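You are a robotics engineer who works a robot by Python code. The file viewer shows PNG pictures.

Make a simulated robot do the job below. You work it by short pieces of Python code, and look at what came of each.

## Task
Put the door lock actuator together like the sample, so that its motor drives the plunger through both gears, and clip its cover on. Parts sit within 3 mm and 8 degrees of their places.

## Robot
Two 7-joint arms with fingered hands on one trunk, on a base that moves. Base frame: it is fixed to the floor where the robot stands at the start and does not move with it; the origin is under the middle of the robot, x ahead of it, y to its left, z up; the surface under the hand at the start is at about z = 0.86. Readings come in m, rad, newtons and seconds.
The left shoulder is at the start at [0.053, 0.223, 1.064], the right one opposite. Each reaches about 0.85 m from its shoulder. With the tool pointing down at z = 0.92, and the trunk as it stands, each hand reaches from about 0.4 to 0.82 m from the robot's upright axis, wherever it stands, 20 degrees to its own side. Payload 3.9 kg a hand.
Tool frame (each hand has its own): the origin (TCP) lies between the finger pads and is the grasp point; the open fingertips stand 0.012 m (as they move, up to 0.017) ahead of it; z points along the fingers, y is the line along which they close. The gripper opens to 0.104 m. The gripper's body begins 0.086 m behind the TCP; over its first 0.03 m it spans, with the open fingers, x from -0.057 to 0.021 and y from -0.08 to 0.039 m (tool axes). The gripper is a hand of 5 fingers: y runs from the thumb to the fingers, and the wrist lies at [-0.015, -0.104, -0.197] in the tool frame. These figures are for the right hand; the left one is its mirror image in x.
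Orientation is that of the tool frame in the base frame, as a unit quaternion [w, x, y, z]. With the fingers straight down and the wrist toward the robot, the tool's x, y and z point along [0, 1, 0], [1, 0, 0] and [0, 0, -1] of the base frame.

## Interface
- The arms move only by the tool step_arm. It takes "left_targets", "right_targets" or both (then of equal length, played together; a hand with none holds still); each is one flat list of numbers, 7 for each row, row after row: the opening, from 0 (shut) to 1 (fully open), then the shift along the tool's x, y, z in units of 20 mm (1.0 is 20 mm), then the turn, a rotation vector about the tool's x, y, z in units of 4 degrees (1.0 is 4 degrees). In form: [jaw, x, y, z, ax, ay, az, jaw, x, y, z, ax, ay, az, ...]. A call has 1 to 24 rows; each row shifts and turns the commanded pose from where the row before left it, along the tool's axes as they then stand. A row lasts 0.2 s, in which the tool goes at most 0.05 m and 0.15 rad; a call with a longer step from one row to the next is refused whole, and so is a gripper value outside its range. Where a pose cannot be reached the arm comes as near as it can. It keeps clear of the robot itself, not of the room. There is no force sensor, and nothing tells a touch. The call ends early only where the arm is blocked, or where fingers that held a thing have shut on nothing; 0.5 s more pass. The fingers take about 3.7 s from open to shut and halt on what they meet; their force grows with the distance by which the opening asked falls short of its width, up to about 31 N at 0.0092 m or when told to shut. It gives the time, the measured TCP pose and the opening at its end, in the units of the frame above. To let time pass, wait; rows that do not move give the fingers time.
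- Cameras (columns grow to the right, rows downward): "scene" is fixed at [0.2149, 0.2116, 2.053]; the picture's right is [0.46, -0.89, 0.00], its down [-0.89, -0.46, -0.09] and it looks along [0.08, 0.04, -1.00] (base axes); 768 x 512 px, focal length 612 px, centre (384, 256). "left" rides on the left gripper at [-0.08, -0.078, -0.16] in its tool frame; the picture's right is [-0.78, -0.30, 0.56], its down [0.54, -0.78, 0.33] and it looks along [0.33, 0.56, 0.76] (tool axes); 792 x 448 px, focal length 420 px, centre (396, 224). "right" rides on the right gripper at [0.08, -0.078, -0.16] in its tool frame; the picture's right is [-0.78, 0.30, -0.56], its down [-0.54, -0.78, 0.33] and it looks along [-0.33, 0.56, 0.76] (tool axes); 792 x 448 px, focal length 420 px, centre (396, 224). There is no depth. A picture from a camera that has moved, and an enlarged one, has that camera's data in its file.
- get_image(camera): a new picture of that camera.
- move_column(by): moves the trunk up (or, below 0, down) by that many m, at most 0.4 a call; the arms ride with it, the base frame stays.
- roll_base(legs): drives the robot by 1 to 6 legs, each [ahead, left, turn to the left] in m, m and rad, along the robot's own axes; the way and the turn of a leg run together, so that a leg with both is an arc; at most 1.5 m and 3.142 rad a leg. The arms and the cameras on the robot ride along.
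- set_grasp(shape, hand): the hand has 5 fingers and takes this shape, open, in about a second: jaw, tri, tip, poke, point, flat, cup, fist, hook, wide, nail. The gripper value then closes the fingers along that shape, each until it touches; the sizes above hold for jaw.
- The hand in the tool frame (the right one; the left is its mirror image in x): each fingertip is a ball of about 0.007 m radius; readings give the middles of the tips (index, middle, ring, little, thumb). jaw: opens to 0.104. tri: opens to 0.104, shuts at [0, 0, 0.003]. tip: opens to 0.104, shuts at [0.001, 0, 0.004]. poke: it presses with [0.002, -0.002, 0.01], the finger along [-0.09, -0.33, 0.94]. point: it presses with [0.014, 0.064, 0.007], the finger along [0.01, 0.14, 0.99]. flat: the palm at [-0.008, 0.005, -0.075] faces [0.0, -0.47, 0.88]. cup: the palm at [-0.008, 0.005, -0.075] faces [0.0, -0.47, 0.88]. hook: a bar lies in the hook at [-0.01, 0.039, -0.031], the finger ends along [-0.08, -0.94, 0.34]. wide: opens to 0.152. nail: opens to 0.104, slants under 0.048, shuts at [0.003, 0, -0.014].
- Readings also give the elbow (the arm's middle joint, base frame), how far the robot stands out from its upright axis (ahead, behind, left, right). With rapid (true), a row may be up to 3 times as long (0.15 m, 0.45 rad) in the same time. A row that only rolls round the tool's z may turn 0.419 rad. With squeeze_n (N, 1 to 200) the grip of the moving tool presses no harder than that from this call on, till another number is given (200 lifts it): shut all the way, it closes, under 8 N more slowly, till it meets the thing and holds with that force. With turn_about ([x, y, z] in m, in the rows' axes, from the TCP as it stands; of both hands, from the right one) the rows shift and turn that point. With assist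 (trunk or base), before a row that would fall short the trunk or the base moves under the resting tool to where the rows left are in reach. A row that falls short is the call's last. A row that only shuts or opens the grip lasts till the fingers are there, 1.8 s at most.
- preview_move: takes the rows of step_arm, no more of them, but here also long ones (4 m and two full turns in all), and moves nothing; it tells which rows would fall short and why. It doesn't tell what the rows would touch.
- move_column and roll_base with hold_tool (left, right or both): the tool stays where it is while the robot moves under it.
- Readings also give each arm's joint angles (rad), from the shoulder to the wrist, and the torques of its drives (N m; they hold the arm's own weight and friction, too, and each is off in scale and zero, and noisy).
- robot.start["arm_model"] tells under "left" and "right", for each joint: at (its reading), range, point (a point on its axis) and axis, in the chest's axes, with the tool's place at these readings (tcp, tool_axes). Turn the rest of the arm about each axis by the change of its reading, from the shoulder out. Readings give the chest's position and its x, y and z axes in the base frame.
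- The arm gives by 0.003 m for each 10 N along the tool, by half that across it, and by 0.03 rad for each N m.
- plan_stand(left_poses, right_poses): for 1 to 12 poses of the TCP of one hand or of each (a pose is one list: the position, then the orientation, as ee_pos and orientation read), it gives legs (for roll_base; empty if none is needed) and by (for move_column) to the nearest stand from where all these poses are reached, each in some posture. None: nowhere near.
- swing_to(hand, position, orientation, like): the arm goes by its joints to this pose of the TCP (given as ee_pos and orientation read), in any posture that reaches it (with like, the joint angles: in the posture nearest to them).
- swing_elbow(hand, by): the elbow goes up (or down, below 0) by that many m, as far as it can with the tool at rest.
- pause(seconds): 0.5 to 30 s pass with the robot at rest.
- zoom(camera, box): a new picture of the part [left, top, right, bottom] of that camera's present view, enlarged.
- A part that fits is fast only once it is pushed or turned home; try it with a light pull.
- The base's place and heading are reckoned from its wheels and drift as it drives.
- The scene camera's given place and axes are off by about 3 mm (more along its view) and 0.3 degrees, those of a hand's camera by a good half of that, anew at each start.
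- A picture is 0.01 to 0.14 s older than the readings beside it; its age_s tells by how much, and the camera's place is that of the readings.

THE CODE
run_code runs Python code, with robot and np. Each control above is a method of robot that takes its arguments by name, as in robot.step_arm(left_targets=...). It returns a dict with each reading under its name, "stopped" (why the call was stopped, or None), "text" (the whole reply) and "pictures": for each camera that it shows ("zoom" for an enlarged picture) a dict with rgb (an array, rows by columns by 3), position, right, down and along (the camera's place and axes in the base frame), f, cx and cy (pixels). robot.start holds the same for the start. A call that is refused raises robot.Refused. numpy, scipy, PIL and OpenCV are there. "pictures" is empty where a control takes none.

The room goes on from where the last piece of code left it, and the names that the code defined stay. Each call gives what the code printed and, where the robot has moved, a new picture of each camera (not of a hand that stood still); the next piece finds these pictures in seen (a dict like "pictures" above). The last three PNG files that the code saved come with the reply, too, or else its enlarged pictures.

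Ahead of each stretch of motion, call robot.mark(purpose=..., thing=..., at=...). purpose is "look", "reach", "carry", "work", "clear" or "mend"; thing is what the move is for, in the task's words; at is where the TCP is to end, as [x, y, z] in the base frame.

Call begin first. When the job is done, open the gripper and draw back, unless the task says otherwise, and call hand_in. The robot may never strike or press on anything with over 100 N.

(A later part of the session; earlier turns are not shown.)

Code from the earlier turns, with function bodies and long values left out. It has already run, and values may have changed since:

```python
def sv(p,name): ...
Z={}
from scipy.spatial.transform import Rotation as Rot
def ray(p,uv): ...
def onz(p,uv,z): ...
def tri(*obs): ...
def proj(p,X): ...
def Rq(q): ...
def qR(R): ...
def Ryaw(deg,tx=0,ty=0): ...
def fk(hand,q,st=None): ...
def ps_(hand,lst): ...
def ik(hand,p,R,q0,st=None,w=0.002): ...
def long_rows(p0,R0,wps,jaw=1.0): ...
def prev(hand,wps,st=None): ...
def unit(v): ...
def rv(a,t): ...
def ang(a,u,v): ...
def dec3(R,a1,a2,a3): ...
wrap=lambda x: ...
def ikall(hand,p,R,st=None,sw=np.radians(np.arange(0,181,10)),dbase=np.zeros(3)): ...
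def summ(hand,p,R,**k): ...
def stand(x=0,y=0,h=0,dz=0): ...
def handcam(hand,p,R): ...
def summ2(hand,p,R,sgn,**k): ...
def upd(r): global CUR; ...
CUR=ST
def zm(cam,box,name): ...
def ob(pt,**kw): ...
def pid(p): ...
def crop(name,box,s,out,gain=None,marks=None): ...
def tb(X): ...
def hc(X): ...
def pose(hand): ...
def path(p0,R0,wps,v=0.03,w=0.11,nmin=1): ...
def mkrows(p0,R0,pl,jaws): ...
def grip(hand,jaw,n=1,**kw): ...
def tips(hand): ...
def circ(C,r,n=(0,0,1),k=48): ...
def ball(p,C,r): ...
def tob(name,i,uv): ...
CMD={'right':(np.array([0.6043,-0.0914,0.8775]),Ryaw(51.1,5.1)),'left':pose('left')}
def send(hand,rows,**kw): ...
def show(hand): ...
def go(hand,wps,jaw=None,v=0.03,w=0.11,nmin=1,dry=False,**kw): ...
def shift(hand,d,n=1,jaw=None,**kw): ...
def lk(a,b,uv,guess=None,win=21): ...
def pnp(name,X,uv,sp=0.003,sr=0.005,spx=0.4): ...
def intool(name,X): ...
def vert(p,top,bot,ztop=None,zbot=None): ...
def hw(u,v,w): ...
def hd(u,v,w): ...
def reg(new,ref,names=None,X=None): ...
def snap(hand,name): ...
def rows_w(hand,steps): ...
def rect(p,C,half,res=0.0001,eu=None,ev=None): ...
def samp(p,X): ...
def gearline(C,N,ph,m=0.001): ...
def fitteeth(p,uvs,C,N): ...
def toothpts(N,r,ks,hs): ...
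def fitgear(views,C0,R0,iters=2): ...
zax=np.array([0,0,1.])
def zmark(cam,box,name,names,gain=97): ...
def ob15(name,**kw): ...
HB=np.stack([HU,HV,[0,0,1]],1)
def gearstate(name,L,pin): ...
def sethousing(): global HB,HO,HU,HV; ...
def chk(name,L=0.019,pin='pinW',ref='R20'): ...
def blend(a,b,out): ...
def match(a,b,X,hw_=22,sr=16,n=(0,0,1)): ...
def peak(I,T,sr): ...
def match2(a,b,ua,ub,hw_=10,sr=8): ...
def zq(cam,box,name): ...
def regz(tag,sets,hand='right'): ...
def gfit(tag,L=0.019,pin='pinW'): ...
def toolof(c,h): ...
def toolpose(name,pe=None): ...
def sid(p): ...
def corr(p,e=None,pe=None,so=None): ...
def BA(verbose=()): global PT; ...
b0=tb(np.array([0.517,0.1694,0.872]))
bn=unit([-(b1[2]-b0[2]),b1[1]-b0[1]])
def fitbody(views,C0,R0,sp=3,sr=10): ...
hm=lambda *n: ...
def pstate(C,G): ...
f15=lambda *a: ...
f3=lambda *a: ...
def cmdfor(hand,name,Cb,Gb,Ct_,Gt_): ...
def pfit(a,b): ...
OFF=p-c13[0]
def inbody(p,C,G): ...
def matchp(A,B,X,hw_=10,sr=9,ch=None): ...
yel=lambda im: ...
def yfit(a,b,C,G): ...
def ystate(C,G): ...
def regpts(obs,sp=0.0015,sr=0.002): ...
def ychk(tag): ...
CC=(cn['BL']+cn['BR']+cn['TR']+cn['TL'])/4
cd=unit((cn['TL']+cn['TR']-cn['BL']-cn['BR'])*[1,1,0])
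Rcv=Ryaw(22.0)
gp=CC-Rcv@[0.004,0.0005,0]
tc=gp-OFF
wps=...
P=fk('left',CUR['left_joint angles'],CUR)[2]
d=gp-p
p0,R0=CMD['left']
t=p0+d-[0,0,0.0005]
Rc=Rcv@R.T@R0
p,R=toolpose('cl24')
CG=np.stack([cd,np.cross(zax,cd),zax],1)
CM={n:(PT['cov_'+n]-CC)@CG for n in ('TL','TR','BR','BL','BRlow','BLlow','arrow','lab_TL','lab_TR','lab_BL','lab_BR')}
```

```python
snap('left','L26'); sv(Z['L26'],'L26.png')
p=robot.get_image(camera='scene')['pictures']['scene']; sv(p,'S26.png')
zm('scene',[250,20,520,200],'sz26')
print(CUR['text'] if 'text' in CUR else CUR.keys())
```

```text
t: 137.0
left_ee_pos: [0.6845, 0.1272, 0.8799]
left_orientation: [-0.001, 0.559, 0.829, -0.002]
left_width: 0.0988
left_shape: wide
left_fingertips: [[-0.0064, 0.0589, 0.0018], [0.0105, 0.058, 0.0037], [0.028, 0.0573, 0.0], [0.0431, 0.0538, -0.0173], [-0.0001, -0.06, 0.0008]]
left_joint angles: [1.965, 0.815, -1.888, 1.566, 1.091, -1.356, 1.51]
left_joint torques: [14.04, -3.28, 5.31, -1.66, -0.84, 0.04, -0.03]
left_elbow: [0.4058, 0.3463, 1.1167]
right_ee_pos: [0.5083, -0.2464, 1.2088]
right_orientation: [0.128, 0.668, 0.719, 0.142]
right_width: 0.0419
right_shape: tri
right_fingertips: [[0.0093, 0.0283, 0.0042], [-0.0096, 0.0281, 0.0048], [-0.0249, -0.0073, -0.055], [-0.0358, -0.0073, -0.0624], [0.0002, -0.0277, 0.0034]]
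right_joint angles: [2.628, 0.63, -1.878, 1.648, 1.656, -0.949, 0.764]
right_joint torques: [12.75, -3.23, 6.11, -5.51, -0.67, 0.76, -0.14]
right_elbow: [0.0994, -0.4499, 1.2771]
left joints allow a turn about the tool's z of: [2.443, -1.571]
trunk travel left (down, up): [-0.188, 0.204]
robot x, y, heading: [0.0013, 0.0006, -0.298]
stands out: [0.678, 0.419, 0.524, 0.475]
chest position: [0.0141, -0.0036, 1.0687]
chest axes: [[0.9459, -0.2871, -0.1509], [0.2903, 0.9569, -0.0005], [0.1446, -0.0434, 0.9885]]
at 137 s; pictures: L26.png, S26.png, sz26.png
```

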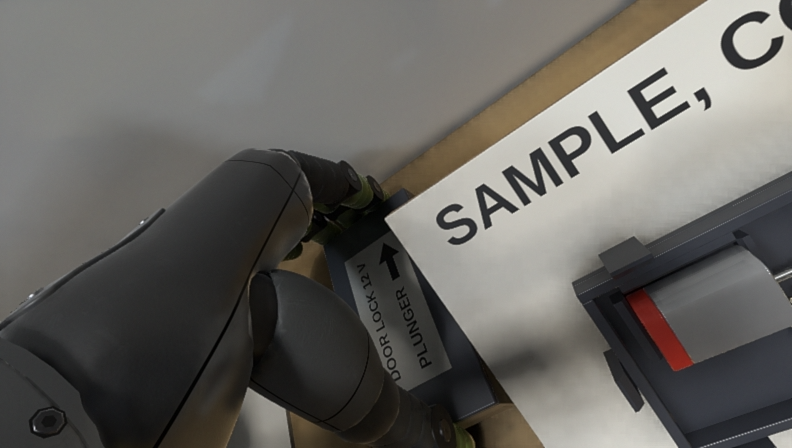

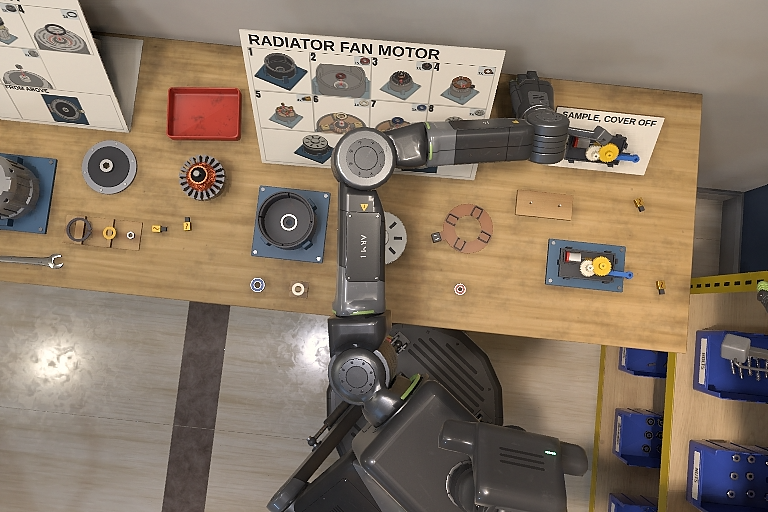

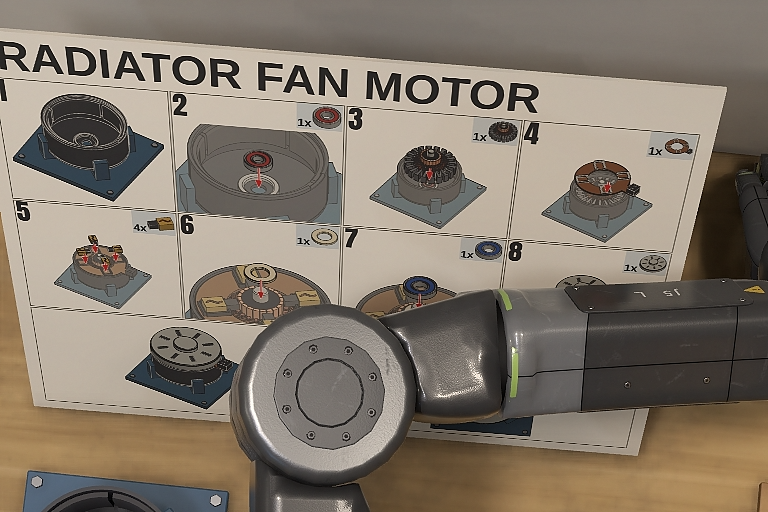

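```python
p0,R0=CMD['left']
robot.mark(purpose='carry',thing='cover',at=[0.468,-0.102,0.895])
go('left',[(p0+np.array([0,0,0.03]),R0)],v=0.008)
snap('left','L27'); sv(Z['L27'],'L27.png')
zm('left',[300,175,582,335],'cl27')
print(CUR['left_width'],CUR['left_fingertips'])
```

```text
t 138.7 left [0.6851 0.1285 0.9106] cmd [0.6893 0.1272 0.9082] err mm [-4.2  1.3  2.4] rot mrad [-1. -5.  2.] w 0.0991 
 q [2.026, 0.812, -1.883, 1.56, 1.134, -1.395, 1.473] elbow [0.402, 0.3466, 1.1306] 
 tq [15.61, -2.6, 6.19, -1.52, -0.87, 0.13, 0.0] 
 tips [[-0.0064, 0.0589, 0.0018], [0.0105, 0.058, 0.0037], [0.027, 0.0573, 0.0016], [0.0431, 0.0538, -0.0173], [0.0011, -0.0606, 0.0006]] chest [0.0144, -0.0036, 1.0685]
0.0991 [[-0.0064, 0.0589, 0.0018], [0.0105, 0.058, 0.0037], [0.027, 0.0573, 0.0016], [0.0431, 0.0538, -0.0173], [0.0011, -0.0606, 0.0006]]
at 139 s; pictures: scene, left, L27.png, cl27.png
```

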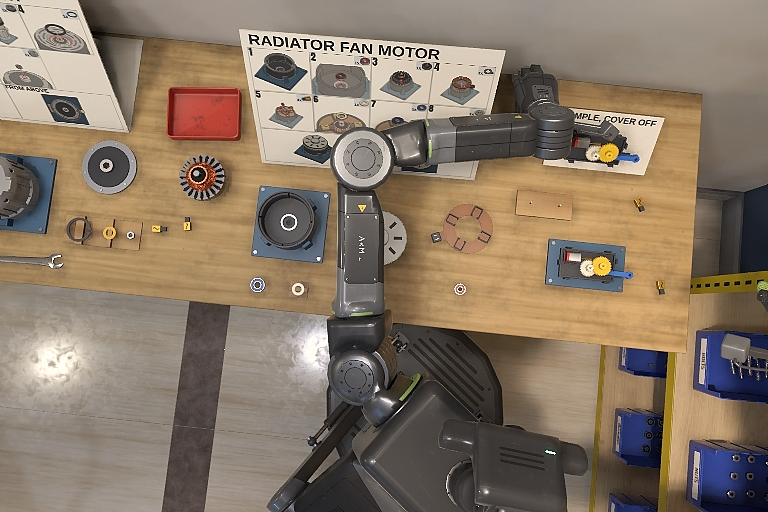

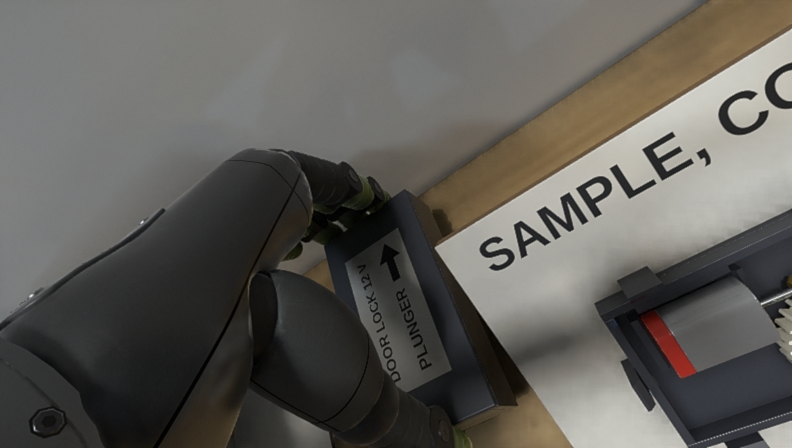

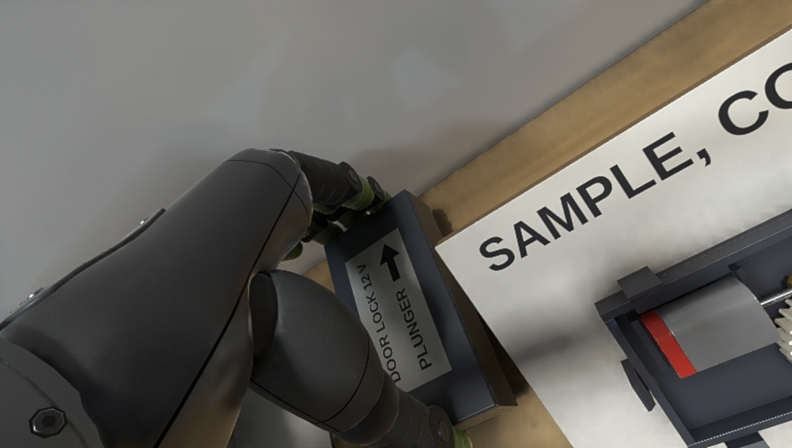

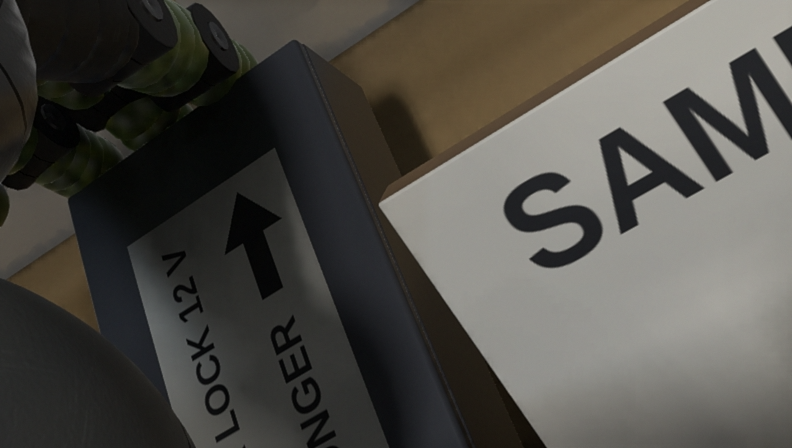

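```python
pt,Rt=toolpose('L26')
print(pt,Rt)
Cb=Rt.T@(CC-pt);Gb=Rt.T@CG
print(Cb*1000,Gb)
p0,R0=CMD['left']
dR=rv(zax,np.radians(-69.17-22))
Rf=dR@R0
Ct=hw(0,0,23.7)
pf=Ct-(dR@Rt)@Cb-OFF
print('final cmd',pf)
summ('left',pf,Rf,st=CUR)
summ('left',pf+np.array([0,0,0.04]),Rf,st=CUR)
Rz=lambda d: rv(zax,np.radians(d-22))@R0
wps=[(np.array([p0[0],p0[1],0.975]),R0),(np.array([0.675,0.122,0.995]),Rz(20)),(np.array([0.60,0.075,1.0]),Rz(0)),(np.array([0.52,-0.03,0.985]),Rz(-40)),(pf+np.array([0.004,0.006,0.06]),Rz(-67)),(pf+np.array([0,0,0.04]),Rf)]
pl=go('left',wps,dry=True)
for p,R in wps: print(p);summ('left',p,R,st=CUR)
```

```text
[0.6829 0.1262 0.8804] [[-0.3758  0.9267 -0.0022]
 [ 0.9267  0.3758 -0.0011]
 [-0.0001 -0.0025 -1.    ]]
[ 3.8029  2.0226 -5.0081] [[-0.0014  1.     -0.0001]
 [ 1.      0.0014 -0.0025]
 [-0.0025 -0.0002 -1.    ]]
final cmd [ 0.4692 -0.1021  0.8943]
    sw [10, 20, 30, 40, 50, 60, 70, 80, 90, 100, 110, 120, 130, 140] best 60 [ 1.3   0.54 -0.95  1.95  1.15 -1.44  0.29] 0.56 [0.42 0.27 0.96]
   q2>90 sw [110, 120] best 110 [-1.02  2.52  1.17  1.95  1.53 -0.72  0.47] 0.05 [0.41 0.29 1.16]
    sw [20, 30, 40, 50, 60, 70, 80, 90, 100, 110, 120, 130, 140] best 70 [ 1.53  0.6  -1.1   1.93  1.31 -1.36  0.35] 0.58 [0.43 0.28 1.02]
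   q2>90 sw [100, 110, 120] best 110 [-0.94  2.52  1.2   1.93  1.66 -0.77  0.41] 0.05 [0.4  0.3  1.18]
20 rows; every row is in reach
left fingertips at the last pose, as now bent (base frame): [[0.479, -0.158, 0.932], [0.495, -0.151, 0.931], [0.51, -0.145, 0.934], [0.523, -0.136, 0.952], [0.444, -0.044, 0.934]]
[0.6893 0.1272 0.975 ]
    sw [0, 10, 20, 30, 40, 50, 60, 70, 80, 90, 100, 110, 120, 130] best 100 [ 2.12  0.77 -1.84  1.46  1.22 -1.47  1.35] 0.54 [0.4  0.34 1.15]
   q2>90 sw [100, 110, 120, 130] best 110 [-0.88  2.41  1.07  1.46  1.34 -1.35  1.39] 0.15 [0.39 0.33 1.19]
[0.675 0.122 0.995]
    sw [50, 60, 70, 80, 90, 100, 110, 120, 130] best 100 [ 2.17  0.78 -1.85  1.51  1.26 -1.49  1.34] 0.52 [0.39 0.34 1.17]
   q2>90 sw [90, 100, 110, 120, 130] best 100 [-0.97  2.36  1.29  1.51  1.26 -1.49  1.34] 0.18 [0.39 0.34 1.17]
[0.6   0.075 1.   ]
    sw [50, 60, 70, 80, 90, 100, 110, 120, 130] best 100 [ 2.26  0.86 -1.85  1.82  1.33 -1.41  1.25] 0.6 [0.37 0.37 1.18]
   q2>90 sw [90, 100, 110, 120, 130] best 100 [-0.89  2.28  1.29  1.82  1.33 -1.41  1.25] 0.27 [0.37 0.37 1.18]
[ 0.52  -0.03   0.985]
    sw [40, 50, 60, 70, 80, 90, 100, 110, 120, 130, 140] best 80 [ 1.8   0.77 -1.27  1.95  1.3  -1.42  0.77] 0.56 [0.41 0.33 1.09]
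   q2>90 sw [90, 100, 110, 120, 130] best 100 [-0.95  2.35  1.38  1.95  1.47 -1.13  0.83] 0.2 [0.39 0.34 1.17]
[ 0.4732 -0.0961  0.9543]
    sw [30, 40, 50, 60, 70, 80, 90, 100, 110, 120, 130, 140] best 70 [ 1.57  0.6  -1.09  1.92  1.34 -1.39  0.38] 0.59 [0.43 0.28 1.03]
   q2>90 sw [100, 110, 120] best 100 [-1.07  2.47  1.42  1.92  1.6  -0.95  0.43] 0.09 [0.41 0.31 1.15]
[ 0.4692 -0.1021  0.9343]
    sw [20, 30, 40, 50, 60, 70, 80, 90, 100, 110, 120, 130, 140] best 70 [ 1.53  0.6  -1.1   1.93  1.31 -1.36  0.35] 0.58 [0.43 0.28 1.02]
   q2>90 sw [100, 110, 120] best 110 [-0.94  2.52  1.2   1.93  1.66 -0.77  0.41] 0.05 [0.4  0.3  1.18]
at 139 s; pictures: scene
```

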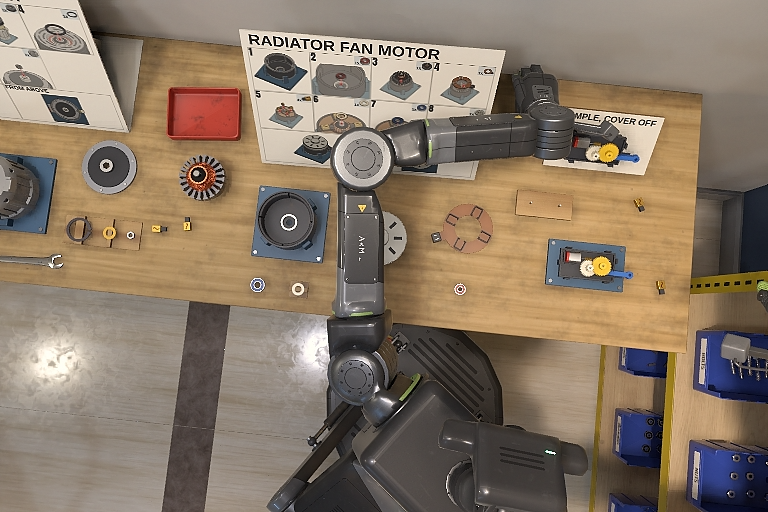

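```python
sc=dict(robot.get_image(camera='scene')['pictures']['scene'],cam='scene',st=CUR)
scc=corr(sc)
for n,uv,z in [('board NL',(551,168),0.945),('board NR',(644,176),0.945),('board FR',(664,117),0.945),('sample NL',(566,161),0.957),('sample NR',(622,168),0.957),('yellow',(609,152),0.98),('white',(594,153),0.975),('motor',(574,143),0.97),('instr NR',(474,180),0.862),('instr FR',(506,50),1.125),('cardb',(544,205),0.87)]:
    X=onz(scc,np.array(uv,float),z);print(n,(HB.T@X).round(3))
def uvw(u,v,z): return HB@np.array([u,v,z])
print(HB.T@p0,HB.T@pf)
wps=[(np.array([p0[0],p0[1],0.965]),R0),(uvw(0.124,0.675,0.99),Rz(21)),(uvw(0.128,0.58,1.0),Rz(8)),(uvw(0.185,0.47,0.985),Rz(-32)),(pf+np.array([0.0,0.012,0.058]),Rz(-65)),(pf+np.array([0,0,0.04]),Rf)]
pl=go('left',wps,dry=True)
for p,R in pl:
    c=[HB.T@(p+OFF+R@(Cb+Gb@np.array([a*0.053,b*0.028,-0.024]))) for a in (1,-1) for b in (1,-1)]
    w=HB.T@(p+OFF+R@np.array([0.015,-0.104,-0.197]))
    print((HB.T@p).round(3),'FRcorner',c[1].round(3),'wrist',w.round(3))
```

```text
board NL [0.159 0.566 0.945]
board NR [0.33  0.569 0.945]
board FR [0.36  0.684 0.945]
sample NL [0.182 0.579 0.957]
sample NR [0.285 0.576 0.957]
yellow [0.251 0.597 0.98 ]
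white [0.226 0.594 0.975]
motor [0.19 0.61 0.97]
instr NR [0.03  0.547 0.862]
instr FR [0.028 0.699 1.125]
cardb [0.17  0.511 0.87 ]
[0.1263 0.6894 0.9082] [0.2623 0.4022 0.8943]
20 rows; every row is in reach
left fingertips at the last pose, as now bent (base frame): [[0.479, -0.158, 0.932], [0.495, -0.151, 0.93], [0.509, -0.145, 0.933], [0.523, -0.135, 0.952], [0.443, -0.043, 0.933]]
[0.126 0.689 0.921] FRcorner [0.147 0.74  0.903] wrist [0.111 0.581 1.12 ]
[0.126 0.689 0.945] FRcorner [0.147 0.74  0.927] wrist [0.111 0.581 1.144]
[0.126 0.687 0.974] FRcorner [0.147 0.738 0.956] wrist [0.111 0.579 1.173]
[0.123 0.668 0.992] FRcorner [0.146 0.717 0.974] wrist [0.104 0.56  1.191]
[0.123 0.638 0.997] FRcorner [0.149 0.686 0.979] wrist [0.096 0.532 1.196]
[0.124 0.604 0.999] FRcorner [0.154 0.649 0.981] wrist [0.091 0.5   1.198]
[0.129 0.577 1.   ] FRcorner [0.163 0.62  0.982] wrist [0.088 0.475 1.199]
[0.135 0.556 0.999] FRcorner [0.174 0.595 0.981] wrist [0.084 0.459 1.198]
[0.143 0.537 0.998] FRcorner [0.186 0.571 0.98 ] wrist [0.082 0.446 1.197]
[0.152 0.519 0.995] FRcorner [0.199 0.548 0.978] wrist [0.081 0.435 1.194]
[0.161 0.503 0.992] FRcorner [0.212 0.526 0.975] wrist [0.083 0.427 1.191]
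[0.172 0.488 0.989] FRcorner [0.225 0.504 0.971] wrist [0.086 0.42  1.188]
[0.182 0.473 0.986] FRcorner [0.238 0.484 0.968] wrist [0.09  0.415 1.185]
[0.194 0.459 0.982] FRcorner [0.25  0.463 0.964] wrist [0.096 0.411 1.181]
[0.205 0.445 0.978] FRcorner [0.262 0.442 0.96 ] wrist [0.103 0.407 1.177]
[0.217 0.431 0.973] FRcorner [0.274 0.422 0.955] wrist [0.112 0.405 1.172]
[0.23  0.419 0.967] FRcorner [0.286 0.403 0.949] wrist [0.124 0.404 1.165]
[0.244 0.41  0.958] FRcorner [0.299 0.388 0.94 ] wrist [0.137 0.406 1.156]
[0.256 0.405 0.946] FRcorner [0.309 0.378 0.928] wrist [0.15  0.41  1.145]
[0.262 0.402 0.934] FRcorner [0.314 0.373 0.916] wrist [0.156 0.411 1.133]
at 139 s; pictures: scene
```

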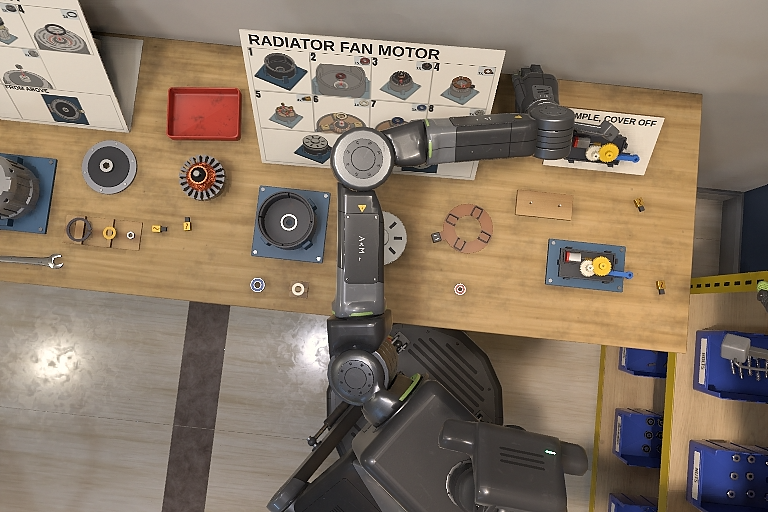

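```python
robot.mark(purpose='carry',thing='cover',at=[0.465,-0.101,0.896])
go('left',wps,v=0.028,w=0.095)
snap('left','L28'); sv(Z['L28'],'L28.png')
```

```text
t 144.4 left [ 0.4636 -0.101   0.9349] cmd [ 0.4692 -0.1021  0.9343] err mm [-5.6  1.1  0.6] rot mrad [-6. -2. -2.] w 0.0995 
 q [1.965, 0.681, -1.646, 1.967, 1.506, -0.974, 0.443] elbow [0.4204, 0.3045, 1.1303] 
 tq [13.26, -1.41, 6.53, -1.44, -0.28, 0.99, -0.06] 
 tips [[-0.0056, 0.0581, 0.0036], [0.011, 0.0568, 0.0057], [0.0283, 0.0564, 0.0008], [0.0431, 0.0538, -0.0173], [-0.0006, -0.0606, 0.0011]] chest [0.0143, -0.0042, 1.0714]
at 144 s; pictures: scene, left, L28.png
```

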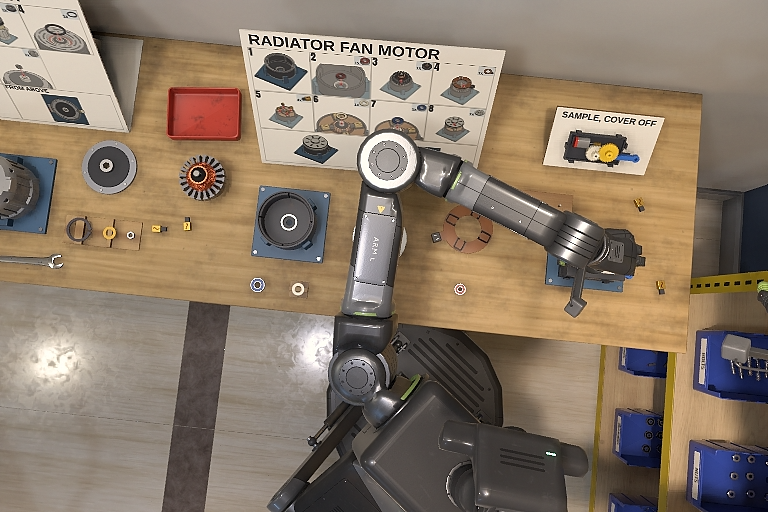

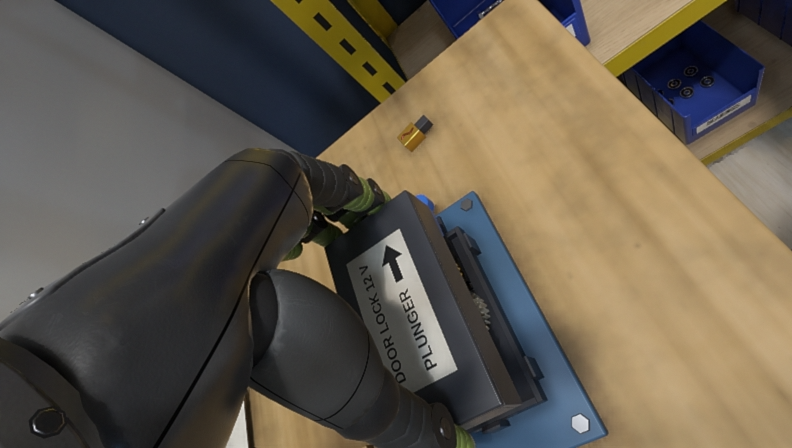

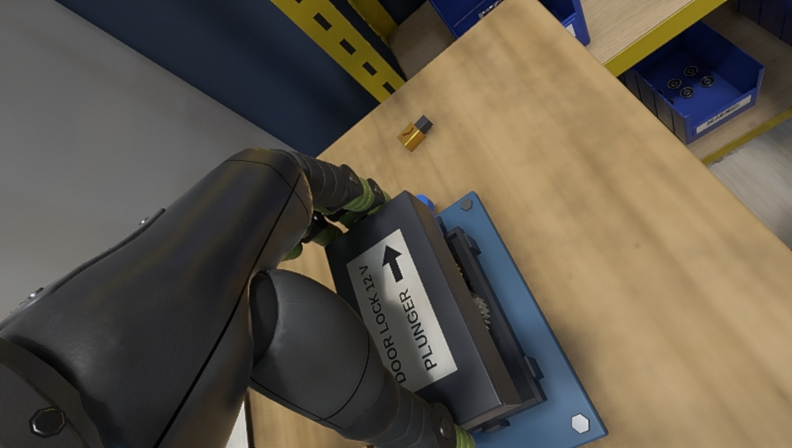

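```python
print({k:hc(v).round(1).tolist() for k,v in PT.items() if k.startswith('h_') or k.startswith('bolt') or k.startswith('b')})
pt,Rt=toolpose('L28')
for k,v in CM.items(): PT['c_'+k]=pt+Rt@(Cb+Gb@v)
PT['c_TRlow']=pt+Rt@(Cb+Gb@np.array([0.053,-0.0278,-0.0238]))
names=[k for k in PT if k.startswith('c_')]+['boltNL','boltNR','h_NL','h_NR','h_clA','h_clB','h_clC','h_clD','h_c2A','h_c2B','h_c2C','h_c2D']
zmark('left',[320,180,500,282],'za28',names)
zmark('left',[440,346,620,448],'zb28',names)
```

```text
{'bBL': [-144.7, 85.4, -9.0], 'bBR': [-35.5, 85.4, -9.2], 'bTL': [-144.6, 134.5, -8.8], 'bTR': [-35.7, 134.6, -8.8], 'boltFL': [-67.1, 36.9, -6.6], 'boltFR': [67.2, 36.9, -7.8], 'boltNL': [-67.1, -37.0, -6.4], 'boltNR': [67.4, -36.9, -7.4], 'h_FL': [-52.9, 27.8, 0.2], 'h_FR': [52.8, 27.8, -0.5], 'h_NL': [-52.8, -27.8, 0.0], 'h_NR': [52.9, -27.8, 0.3], 'h_c2A': [43.2, 31.1, 4.9], 'h_c2B': [43.1, 30.1, 4.2], 'h_c2C': [32.9, 30.4, 5.0], 'h_c2D': [32.9, 31.4, 5.5], 'h_clA': [-43.1, 31.3, 5.6], 'h_clB': [-33.0, 31.3, 5.4], 'h_clC': [-33.0, 30.2, 5.4], 'h_clD': [-43.1, 30.2, 5.4], 'h_faA': [-43.1, 22.7, 0.0], 'h_faB': [-16.1, 22.9, 0.2], 'h_frA': [-14.4, 21.9, -1.4], 'h_frB': [-13.1, 21.9, -1.1], 'h_frC': [-13.1, 7.6, -0.8], 'h_frD': [-14.6, 7.4, -0.7], 'h_rrA': [-46.5, 21.0, -0.4], 'h_rrB': [-44.5, 20.9, 0.3], 'h_tgF': [70.9, -4.3, -6.1], 'h_tgN': [70.9, -17.8, -6.0]}
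za28 {'c_TL': [28.0, 401.0], 'c_TR': [548.0, 20.0], 'c_arrow': [414.0, 377.0], 'c_lab_TL': [157.0, 508.0], 'c_lab_TR': [501.0, 271.0], 'c_TRlow': [700.0, 132.0], 'boltNR': [954.0, 162.0], 'h_NR': [898.0, 302.0]}
zb28 {'c_BR': [337.0, 316.0], 'c_BRlow': [489.0, 333.0], 'c_lab_BR': [55.0, 94.0], 'boltNL': [905.0, 503.0], 'h_NL': [661.0, 348.0]}
at 144 s; pictures: za28.png, zb28.png
```

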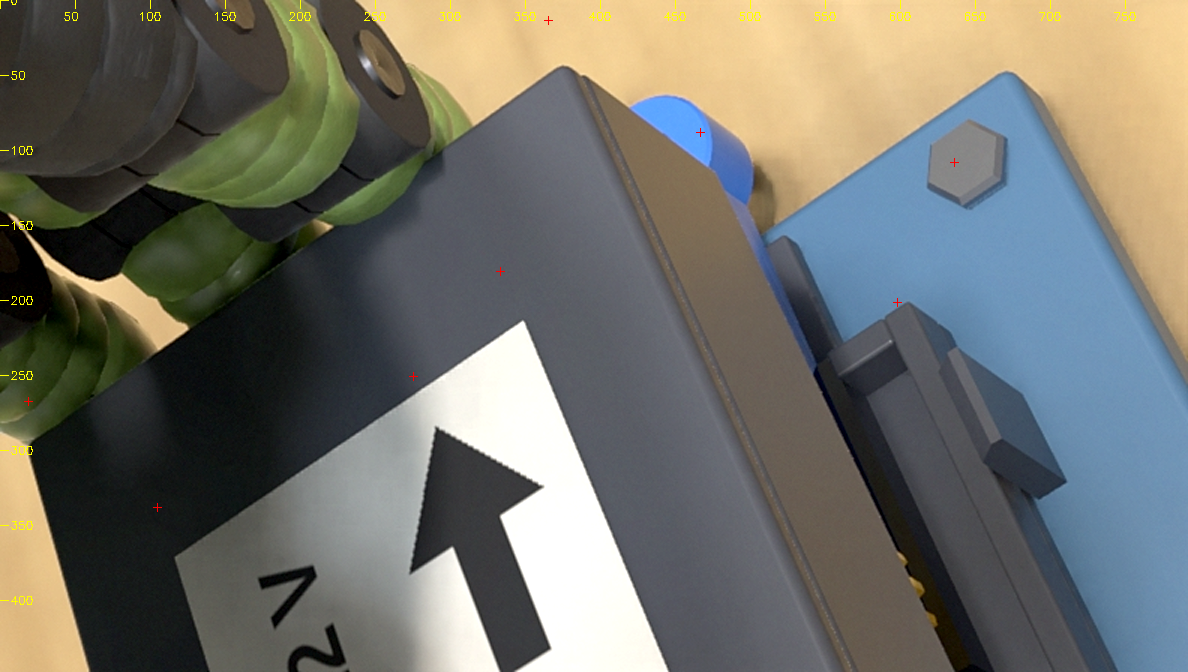

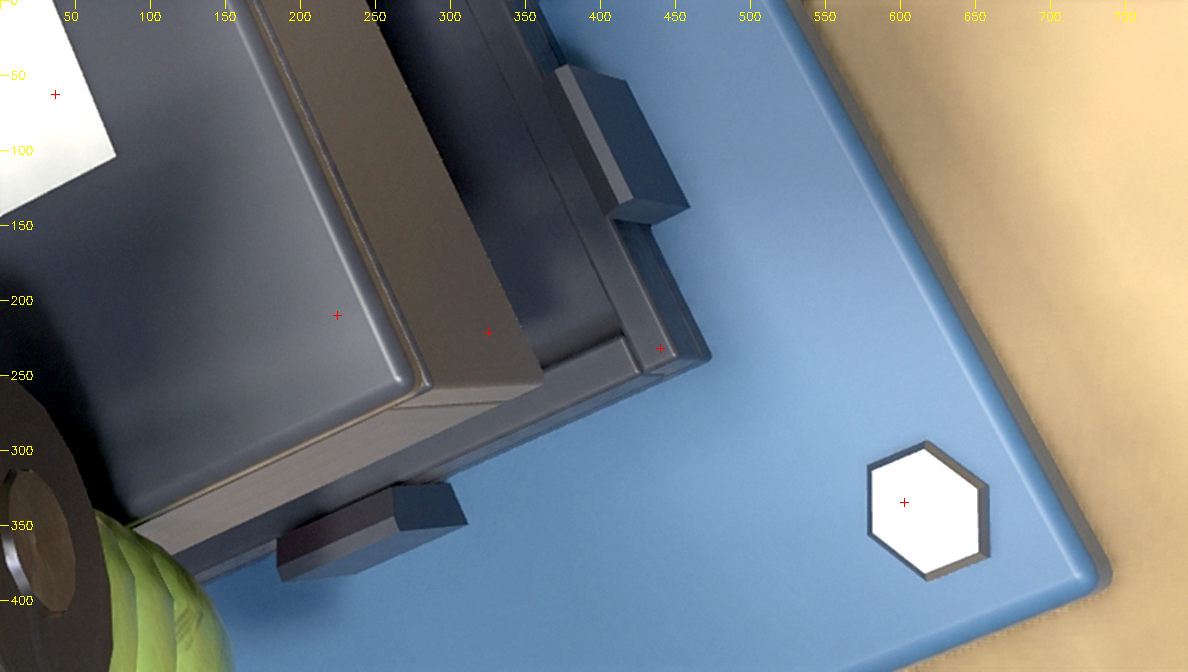

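```python
regpts([('za28','boltNR',f15(966,162)),('za28','h_NR',f15(909,302)),('zb28','boltNL',f15(925,511)),('zb28','h_NL',f15(678,358))])
CM['TRlow']=np.array([0.053,-0.0278,-0.0238])
CMi=dict(TL=[52.9,27.8,-0.8],TR=[52.9,-27.8,-0.6],BR=[-52.6,-27.6,-0.4],BRlow=[-53,-27.9,-23.8],TRlow=[53,-27.9,-23.8],arrow=[31.7,-7.5,0.4],lab_TL=[35.05,17.1,0.4],lab_TR=[35.05,-17.1,0.4],lab_BR=[-35.05,-17.1,0.4])
CMi={k:np.array(v)*1e-3 for k,v in CMi.items()}
def vw(name,d): return [(corr(name),CMi[k][None,:],f15(*uv[:2])[None,:],uv[2]) for k,uv in d.items()]
views=vw('za28',dict(TL=(27,441,4),TR=(565,64,4),arrow=(437,428,1.5),lab_TL=(175,557,1),lab_TR=(524,321,1),TRlow=(715,170,2)))+vw('zb28',dict(BR=(410,385,4),BRlow=(543,383,2),lab_BR=(116,156,1)))
pt,Rt=toolpose('L28');print(pt,pt-CMD['left'][0])
C1,G1=fitbody(views,pt+Rt@Cb,Rt@Gb)
def rep(C,G):
    print('top centre',hc(C).round(2),'bottom centre',hc(C+G@np.array([0,0,-0.0238])).round(2),'rot deg (U,V,W)',np.degrees(Rot.from_matrix(HB.T@G).as_rotvec()).round(2))
    for a in (1,-1):
        for b in (1,-1): print('  corner',hc(C+G@np.array([a*0.053,b*0.0279,-0.0238])).round(1))
rep(C1,G1)
for p,Pm,uv,s in views: print((proj(p,C1+Pm@G1.T)-uv).round(1))
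print('in tool',(Rt.T@(C1-pt)*1000).round(1),np.degrees(Rot.from_matrix(Rt.T@G1@Gb.T).as_rotvec()).round(2))
```

```text
res [-0.3 -0.1  0.1  0.3 -0.2  0.7  0.3 -1.2] [-0.7 -0.1  1.3 -0.2 -0.6 -0.2]
[ 0.4634 -0.1024  0.9349] [-0.0058 -0.0003  0.0006]
rms 0.41 sd [0.2  0.09 0.36 0.49 0.48 0.21]
top centre [-3.3 -1.2 61.3] bottom centre [-2.5 -0.6 37.5] rot deg (U,V,W) [ 1.48 -1.78  0.41]
  corner [50.2 27.7 39.9]
  corner [ 50.7 -28.1  38.4]
  corner [-55.7  26.9  36.5]
  corner [-55.3 -28.8  35.1]
[[2.5 3.1]]
[[ 1.  -0.6]]
[[-0.2 -1.2]]
[[-0.1  0.4]]
[[ 0.4 -0.3]]
[[-1.5  0.1]]
[[-1.8 -0.5]]
[[-0.3 -0.2]]
[[0.  0.2]]
in tool [ 3.4 -2.3 -3.3] [-1.49  1.   -0.74]
at 144 s; pictures: none, as the robot has not moved
```

```python
print(hc(PT['pinW']),hc(PT['pinY']))
Cb1=Rt.T@(C1-pt);Gb1=Rt.T@G1
pa,Ra=cmdfor('left','L28',Cb1,Gb1,hw(0,0,23.8+27),HB)
pb,Rb=cmdfor('left','L28',Cb1,Gb1,hw(0,0,23.8+10),HB)
print(HB.T@(pa-CMD['left'][0])*1000,np.degrees(Rot.from_matrix(HB.T@Ra@CMD['left'][1].T@HB).as_rotvec()))
print(Ra.round(3))
zm('left',[400,240,580,342],'zc28');crop('zc28',(0,0,792,448),1.5,'zc28',97)
zm('left',[280,160,420,260],'zd28');crop('zd28',(0,0,792,448),1.5,'zd28',97)
snap('right','R28');sv(Z['R28'],'R28.png')
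```

```text
[ 0.  -6.3 19.6] [23.2 -0.6 19.3]
[  3.1408   1.0995 -10.4413] [-1.4795  1.7827 -0.4092]
[[ 0.937  0.347 -0.031]
 [ 0.348 -0.937  0.025]
 [-0.021 -0.035 -0.999]]
at 144 s; pictures: zc28.png, zd28.png, R28.png
```

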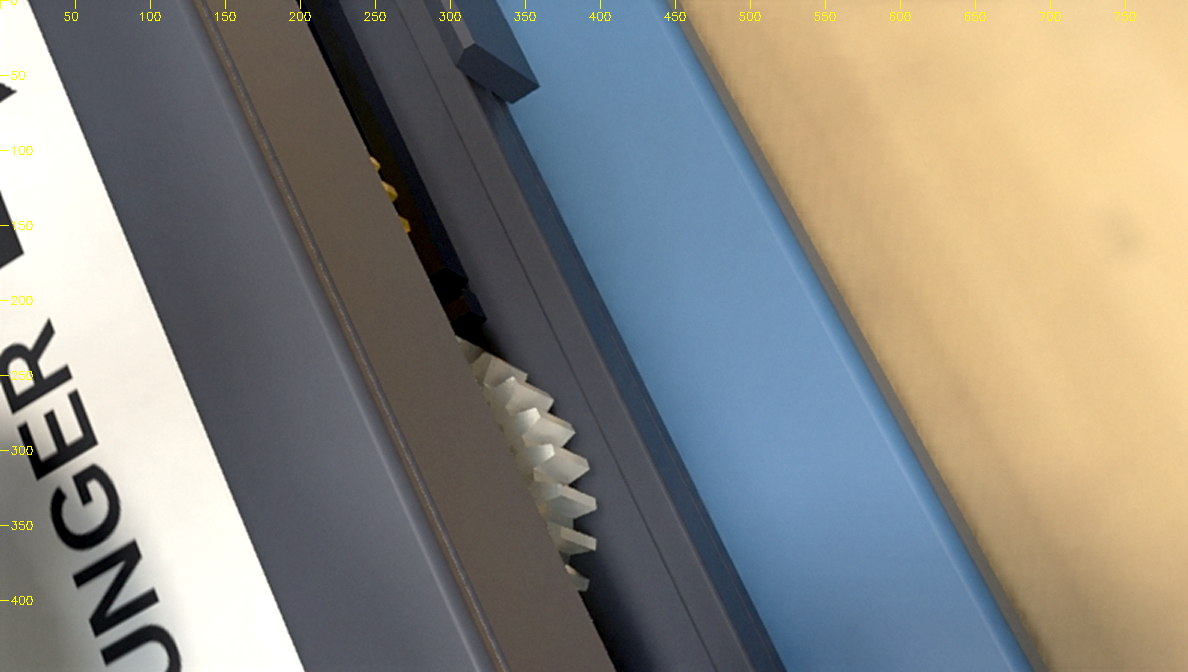

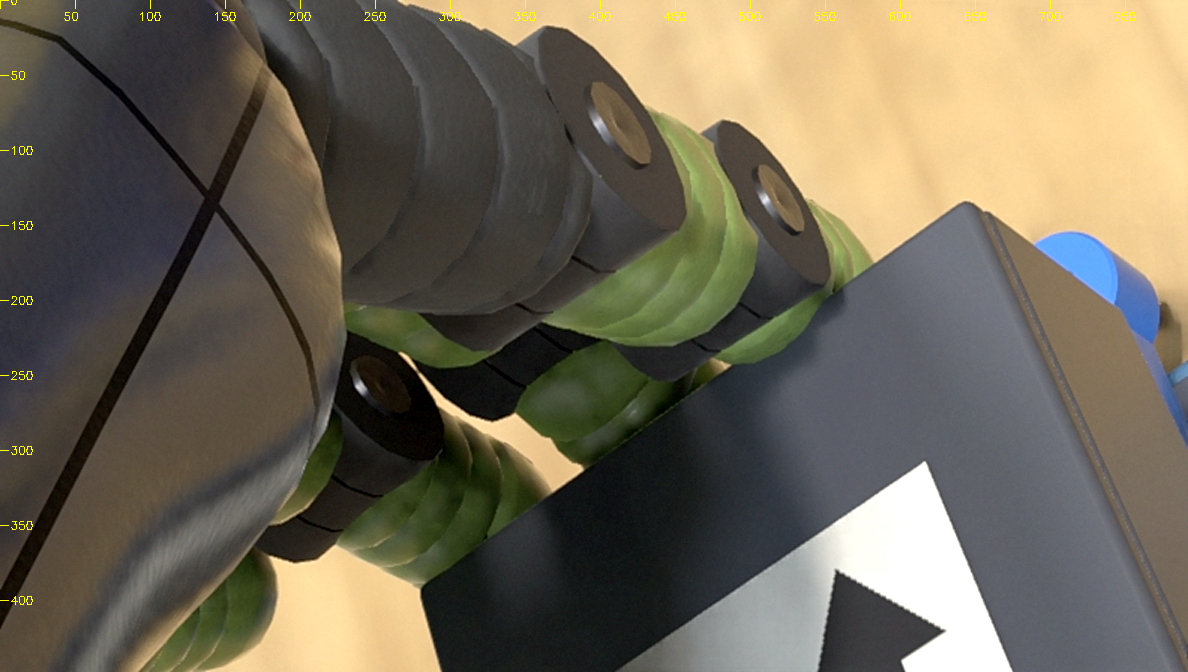

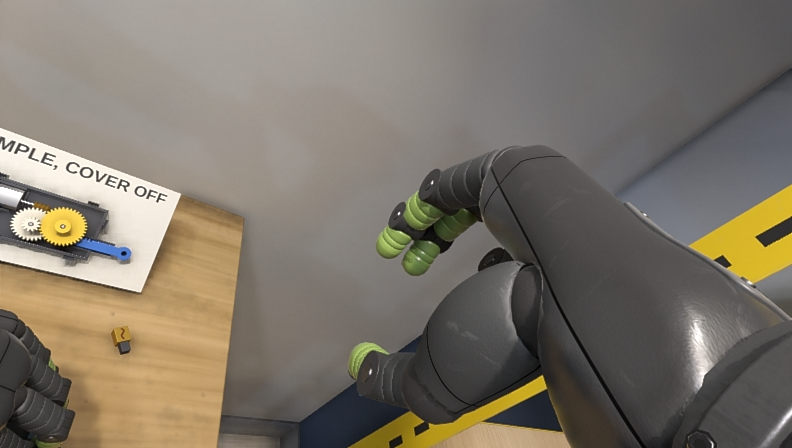

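```python
robot.mark(purpose='carry',thing='cover',at=(pb+OFF-np.array([0,0,0.010])).round(4).tolist())
go('left',[(pa,Ra),(pb,Rb)],v=0.006,w=0.02)
snap('left','L29')
pt,Rt=toolpose('L29')
for k,v in CMi.items(): PT['c_'+k]=pt+Rt@(Cb1+Gb1@v)
names=['c_'+k for k in CMi]+['boltNL','boltNR','h_NL','h_NR']
zmark('left',[310,170,490,272],'za29',names)
zmark('left',[440,346,620,448],'zb29',names)
```

```text
t 146.1 left [ 0.466  -0.1026  0.9082] cmd [ 0.4713 -0.1047  0.9069] err mm [-5.3  2.1  1.3] rot mrad [-1. -9. -3.] w 0.0987 
 q [1.925, 0.656, -1.682, 1.932, 1.504, -0.949, 0.417] elbow [0.4231, 0.2966, 1.1179] 
 tq [13.79, -1.87, 6.42, -1.67, -0.34, 1.02, 0.01] 
 tips [[-0.0056, 0.0581, 0.0036], [0.0106, 0.0567, 0.0046], [0.0283, 0.0564, 0.0008], [0.0431, 0.0538, -0.0173], [-0.0006, -0.0606, 0.0011]] chest [0.0141, -0.0042, 1.0719]
za29 {'c_TL': [97.0, 512.0], 'c_TR': [632.0, 129.0], 'c_TRlow': [778.0, 236.0], 'c_arrow': [502.0, 492.0], 'c_lab_TL': [241.0, 623.0], 'c_lab_TR': [590.0, 386.0], 'boltNR': [892.0, 117.0], 'h_NR': [830.0, 268.0]}
zb29 {'c_BR': [407.0, 384.0], 'c_BRlow': [542.0, 383.0], 'c_lab_BR': [116.0, 156.0], 'boltNL': [858.0, 530.0], 'h_NL': [587.0, 361.0]}
at 146 s; pictures: scene, left, za29.png, zb29.png
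```

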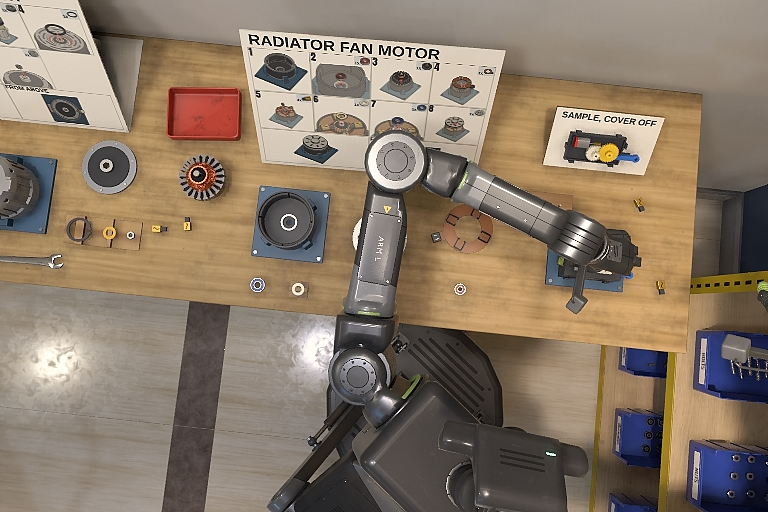

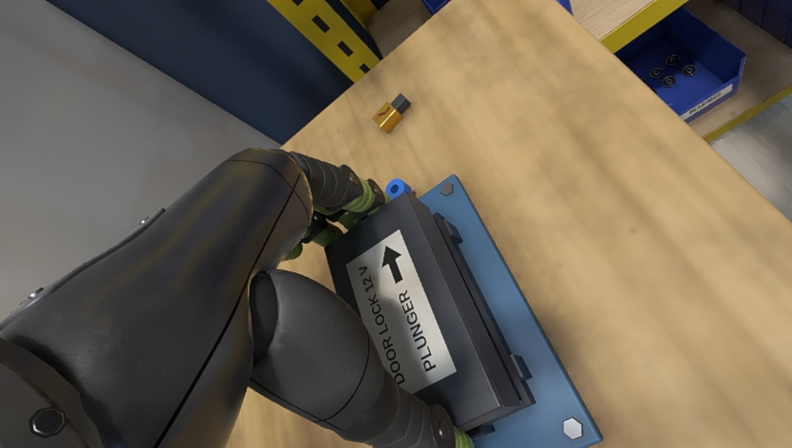

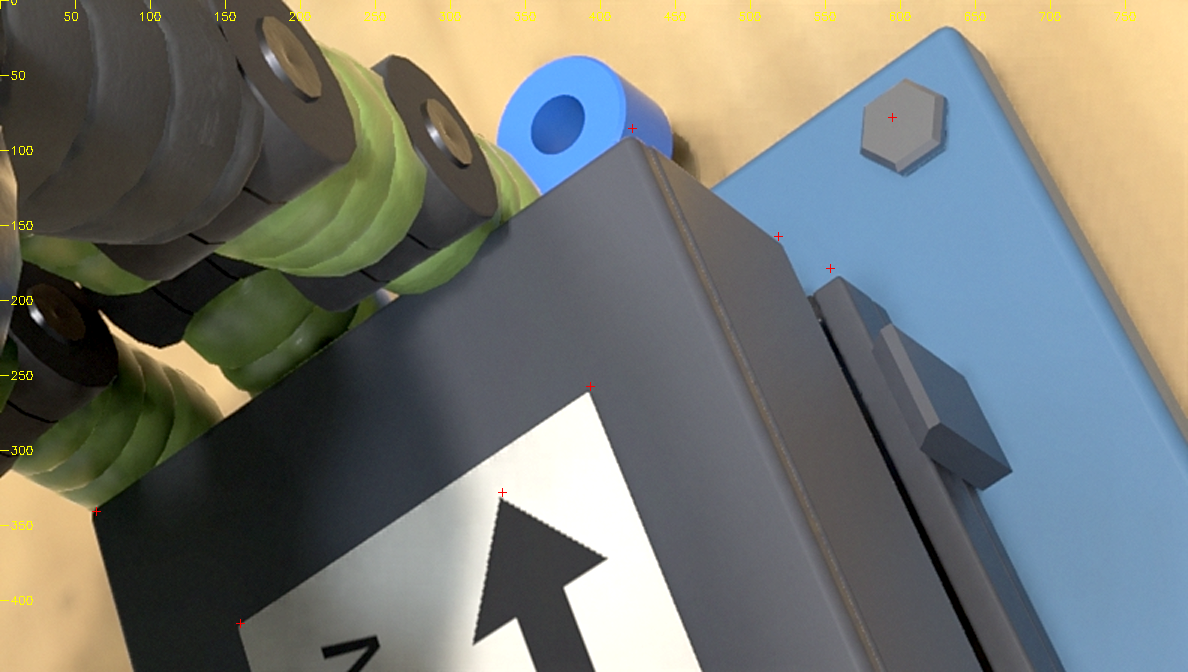

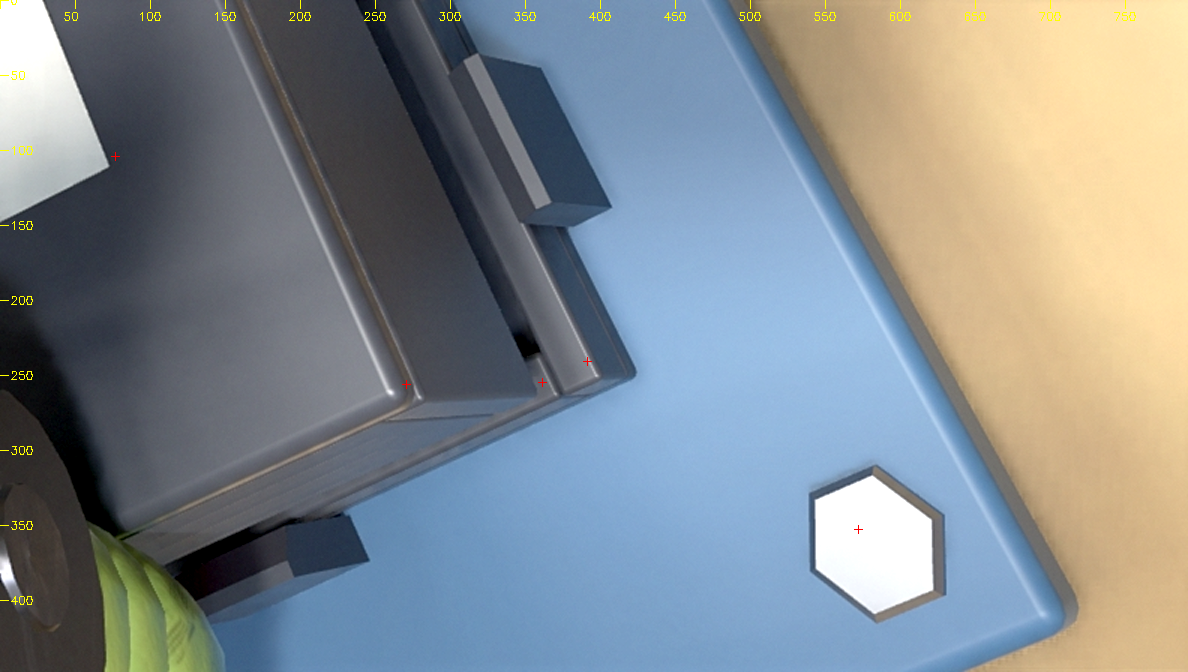

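```python
regpts([('za29','boltNR',f15(901,123.5)),('za29','h_NR',f15(840,276)),('zb29','boltNL',f15(874,544)),('zb29','h_NL',f15(601,379))])
views=vw('za29',dict(TL=(92,512,4),TR=(631,136,4),arrow=(501,497,1.5),lab_TL=(239,624,1),lab_TR=(590,391,1),TRlow=(780,242,2)))+vw('zb29',dict(BR=(401,399,4),BRlow=(538,394,2),lab_BR=(109,167,1)))
pt,Rt=toolpose('L29');print(pt,pt-CMD['left'][0])
C2,G2=fitbody(views,pt+Rt@Cb1,Rt@Gb1)
rep(C2,G2)
for p,Pm,uv,s in views: print((proj(p,C2+Pm@G2.T)-uv).round(1))
Cb2=Rt.T@(C2-pt);Gb2=Rt.T@G2
print('in tool',(Cb2*1000).round(1),np.degrees(Rot.from_matrix(Gb2@Gb.T).as_rotvec()).round(2))
print('eye',hc(onz(corr('za29'),f15(558,125),hw(0,0,3.5)[2])))
for t in CUR['left_fingertips']: print(hc(pt+Rt@np.array(t)).round(1))
```

```text
res [ 0.2  0.3 -0.4 -0.1 -0.2  1.   0.3 -2. ] [-0.6 -0.7  0.7 -0.1 -0.3 -0.1]
[ 0.4662 -0.1051  0.9078] [-0.0051 -0.0004  0.0009]
rms 0.46 sd [0.22 0.1  0.41 0.56 0.55 0.25]
top centre [ 0.1  0.9 34.4] bottom centre [ 0.   1.  10.6] rot deg (U,V,W) [ 0.27  0.26 -0.49]
  corner [53.2 28.5 10.4]
  corner [ 52.8 -27.3  10.2]
  corner [-52.8  29.4  10.9]
  corner [-53.2 -26.4  10.7]
[[2.3 0. ]]
[[ 1.8 -2.1]]
[[ 0.2 -0.6]]
[[-0.2  1.1]]
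[[ 0.  -0.1]]
[[-0.1 -1.3]]
[[-1.1 -0.8]]
[[-1.7  1. ]]
[[ 0.3 -0.2]]
in tool [ 3.7 -2.6 -3.5] [-1.44  1.06 -0.38]
eye [ 81.4 -11.2   3.5]
[60.4 -9.3 25.4]
[59.2  6.9 24.2]
[59.2 24.6 27.8]
[57.4 39.7 45.8]
[-58.1  -2.6  31.7]
at 146 s; pictures: none, as the robot has not moved
```

```python
p0,R0=CMD['left']
Rn=rv(zax,np.radians(0.35))@R0
pl=[(p0+hd(0,-0.6,-1.2),rv(zax,np.radians(0.22))@R0),(p0+hd(0,-0.9,-2.6),Rn),(p0+hd(0,-0.9,-4.2),Rn),(p0+hd(0,-0.9,-5.9),Rn),(p0+hd(0,-0.9,-7.6),Rn),(p0+hd(0,-0.9,-9.3),Rn),(p0+hd(0,-0.9,-11),Rn)]
print(hd(0,0,1))
rows=mkrows(p0,R0,pl,[0]*len(pl))
robot.mark(purpose='carry',thing='cover',at=(pl[-1][0]+OFF).round(4).tolist())
send('left',rows);show('left')
snap('left','L30')
pt,Rt=toolpose('L30')
for k,v in CMi.items(): PT['c_'+k]=hw(0,0,23.8)+HB@v
zmark('left',[310,160,490,262],'za30',names)
zmark('left',[440,346,620,448],'zb30',names)
```

```text
[0.    0.    0.001]
t 147.8 left [ 0.4665 -0.104   0.898 ] cmd [ 0.4705 -0.105   0.8959] err mm [-4.   1.   2.1] rot mrad [-1. -7. -1.] w 0.0982 
 q [1.908, 0.656, -1.693, 1.941, 1.468, -0.935, 0.445] elbow [0.4239, 0.2986, 1.1151] 
 tq [11.92, -1.82, 5.24, -0.79, -0.08, 0.63, 0.05] 
 tips [[-0.0054, 0.0576, 0.0031], [0.0106, 0.0567, 0.0046], [0.0281, 0.0562, 0.0018], [0.0431, 0.0538, -0.0173], [-0.0006, -0.0606, 0.0011]] chest [0.0135, -0.0043, 1.0714]
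za30 {'c_TL': [102.0, 570.0], 'c_TR': [634.0, 192.0], 'c_TRlow': [781.0, 298.0], 'c_arrow': [504.0, 553.0], 'c_lab_TR': [591.0, 449.0], 'boltNR': [847.0, 144.0], 'h_NR': [779.0, 298.0]}
zb30 {'c_BR': [394.0, 377.0], 'c_BRlow': [532.0, 376.0], 'c_lab_BR': [108.0, 150.0], 'boltNL': [809.0, 552.0], 'h_NL': [529.0, 373.0]}
at 148 s; pictures: scene, left, za30.png, zb30.png
```

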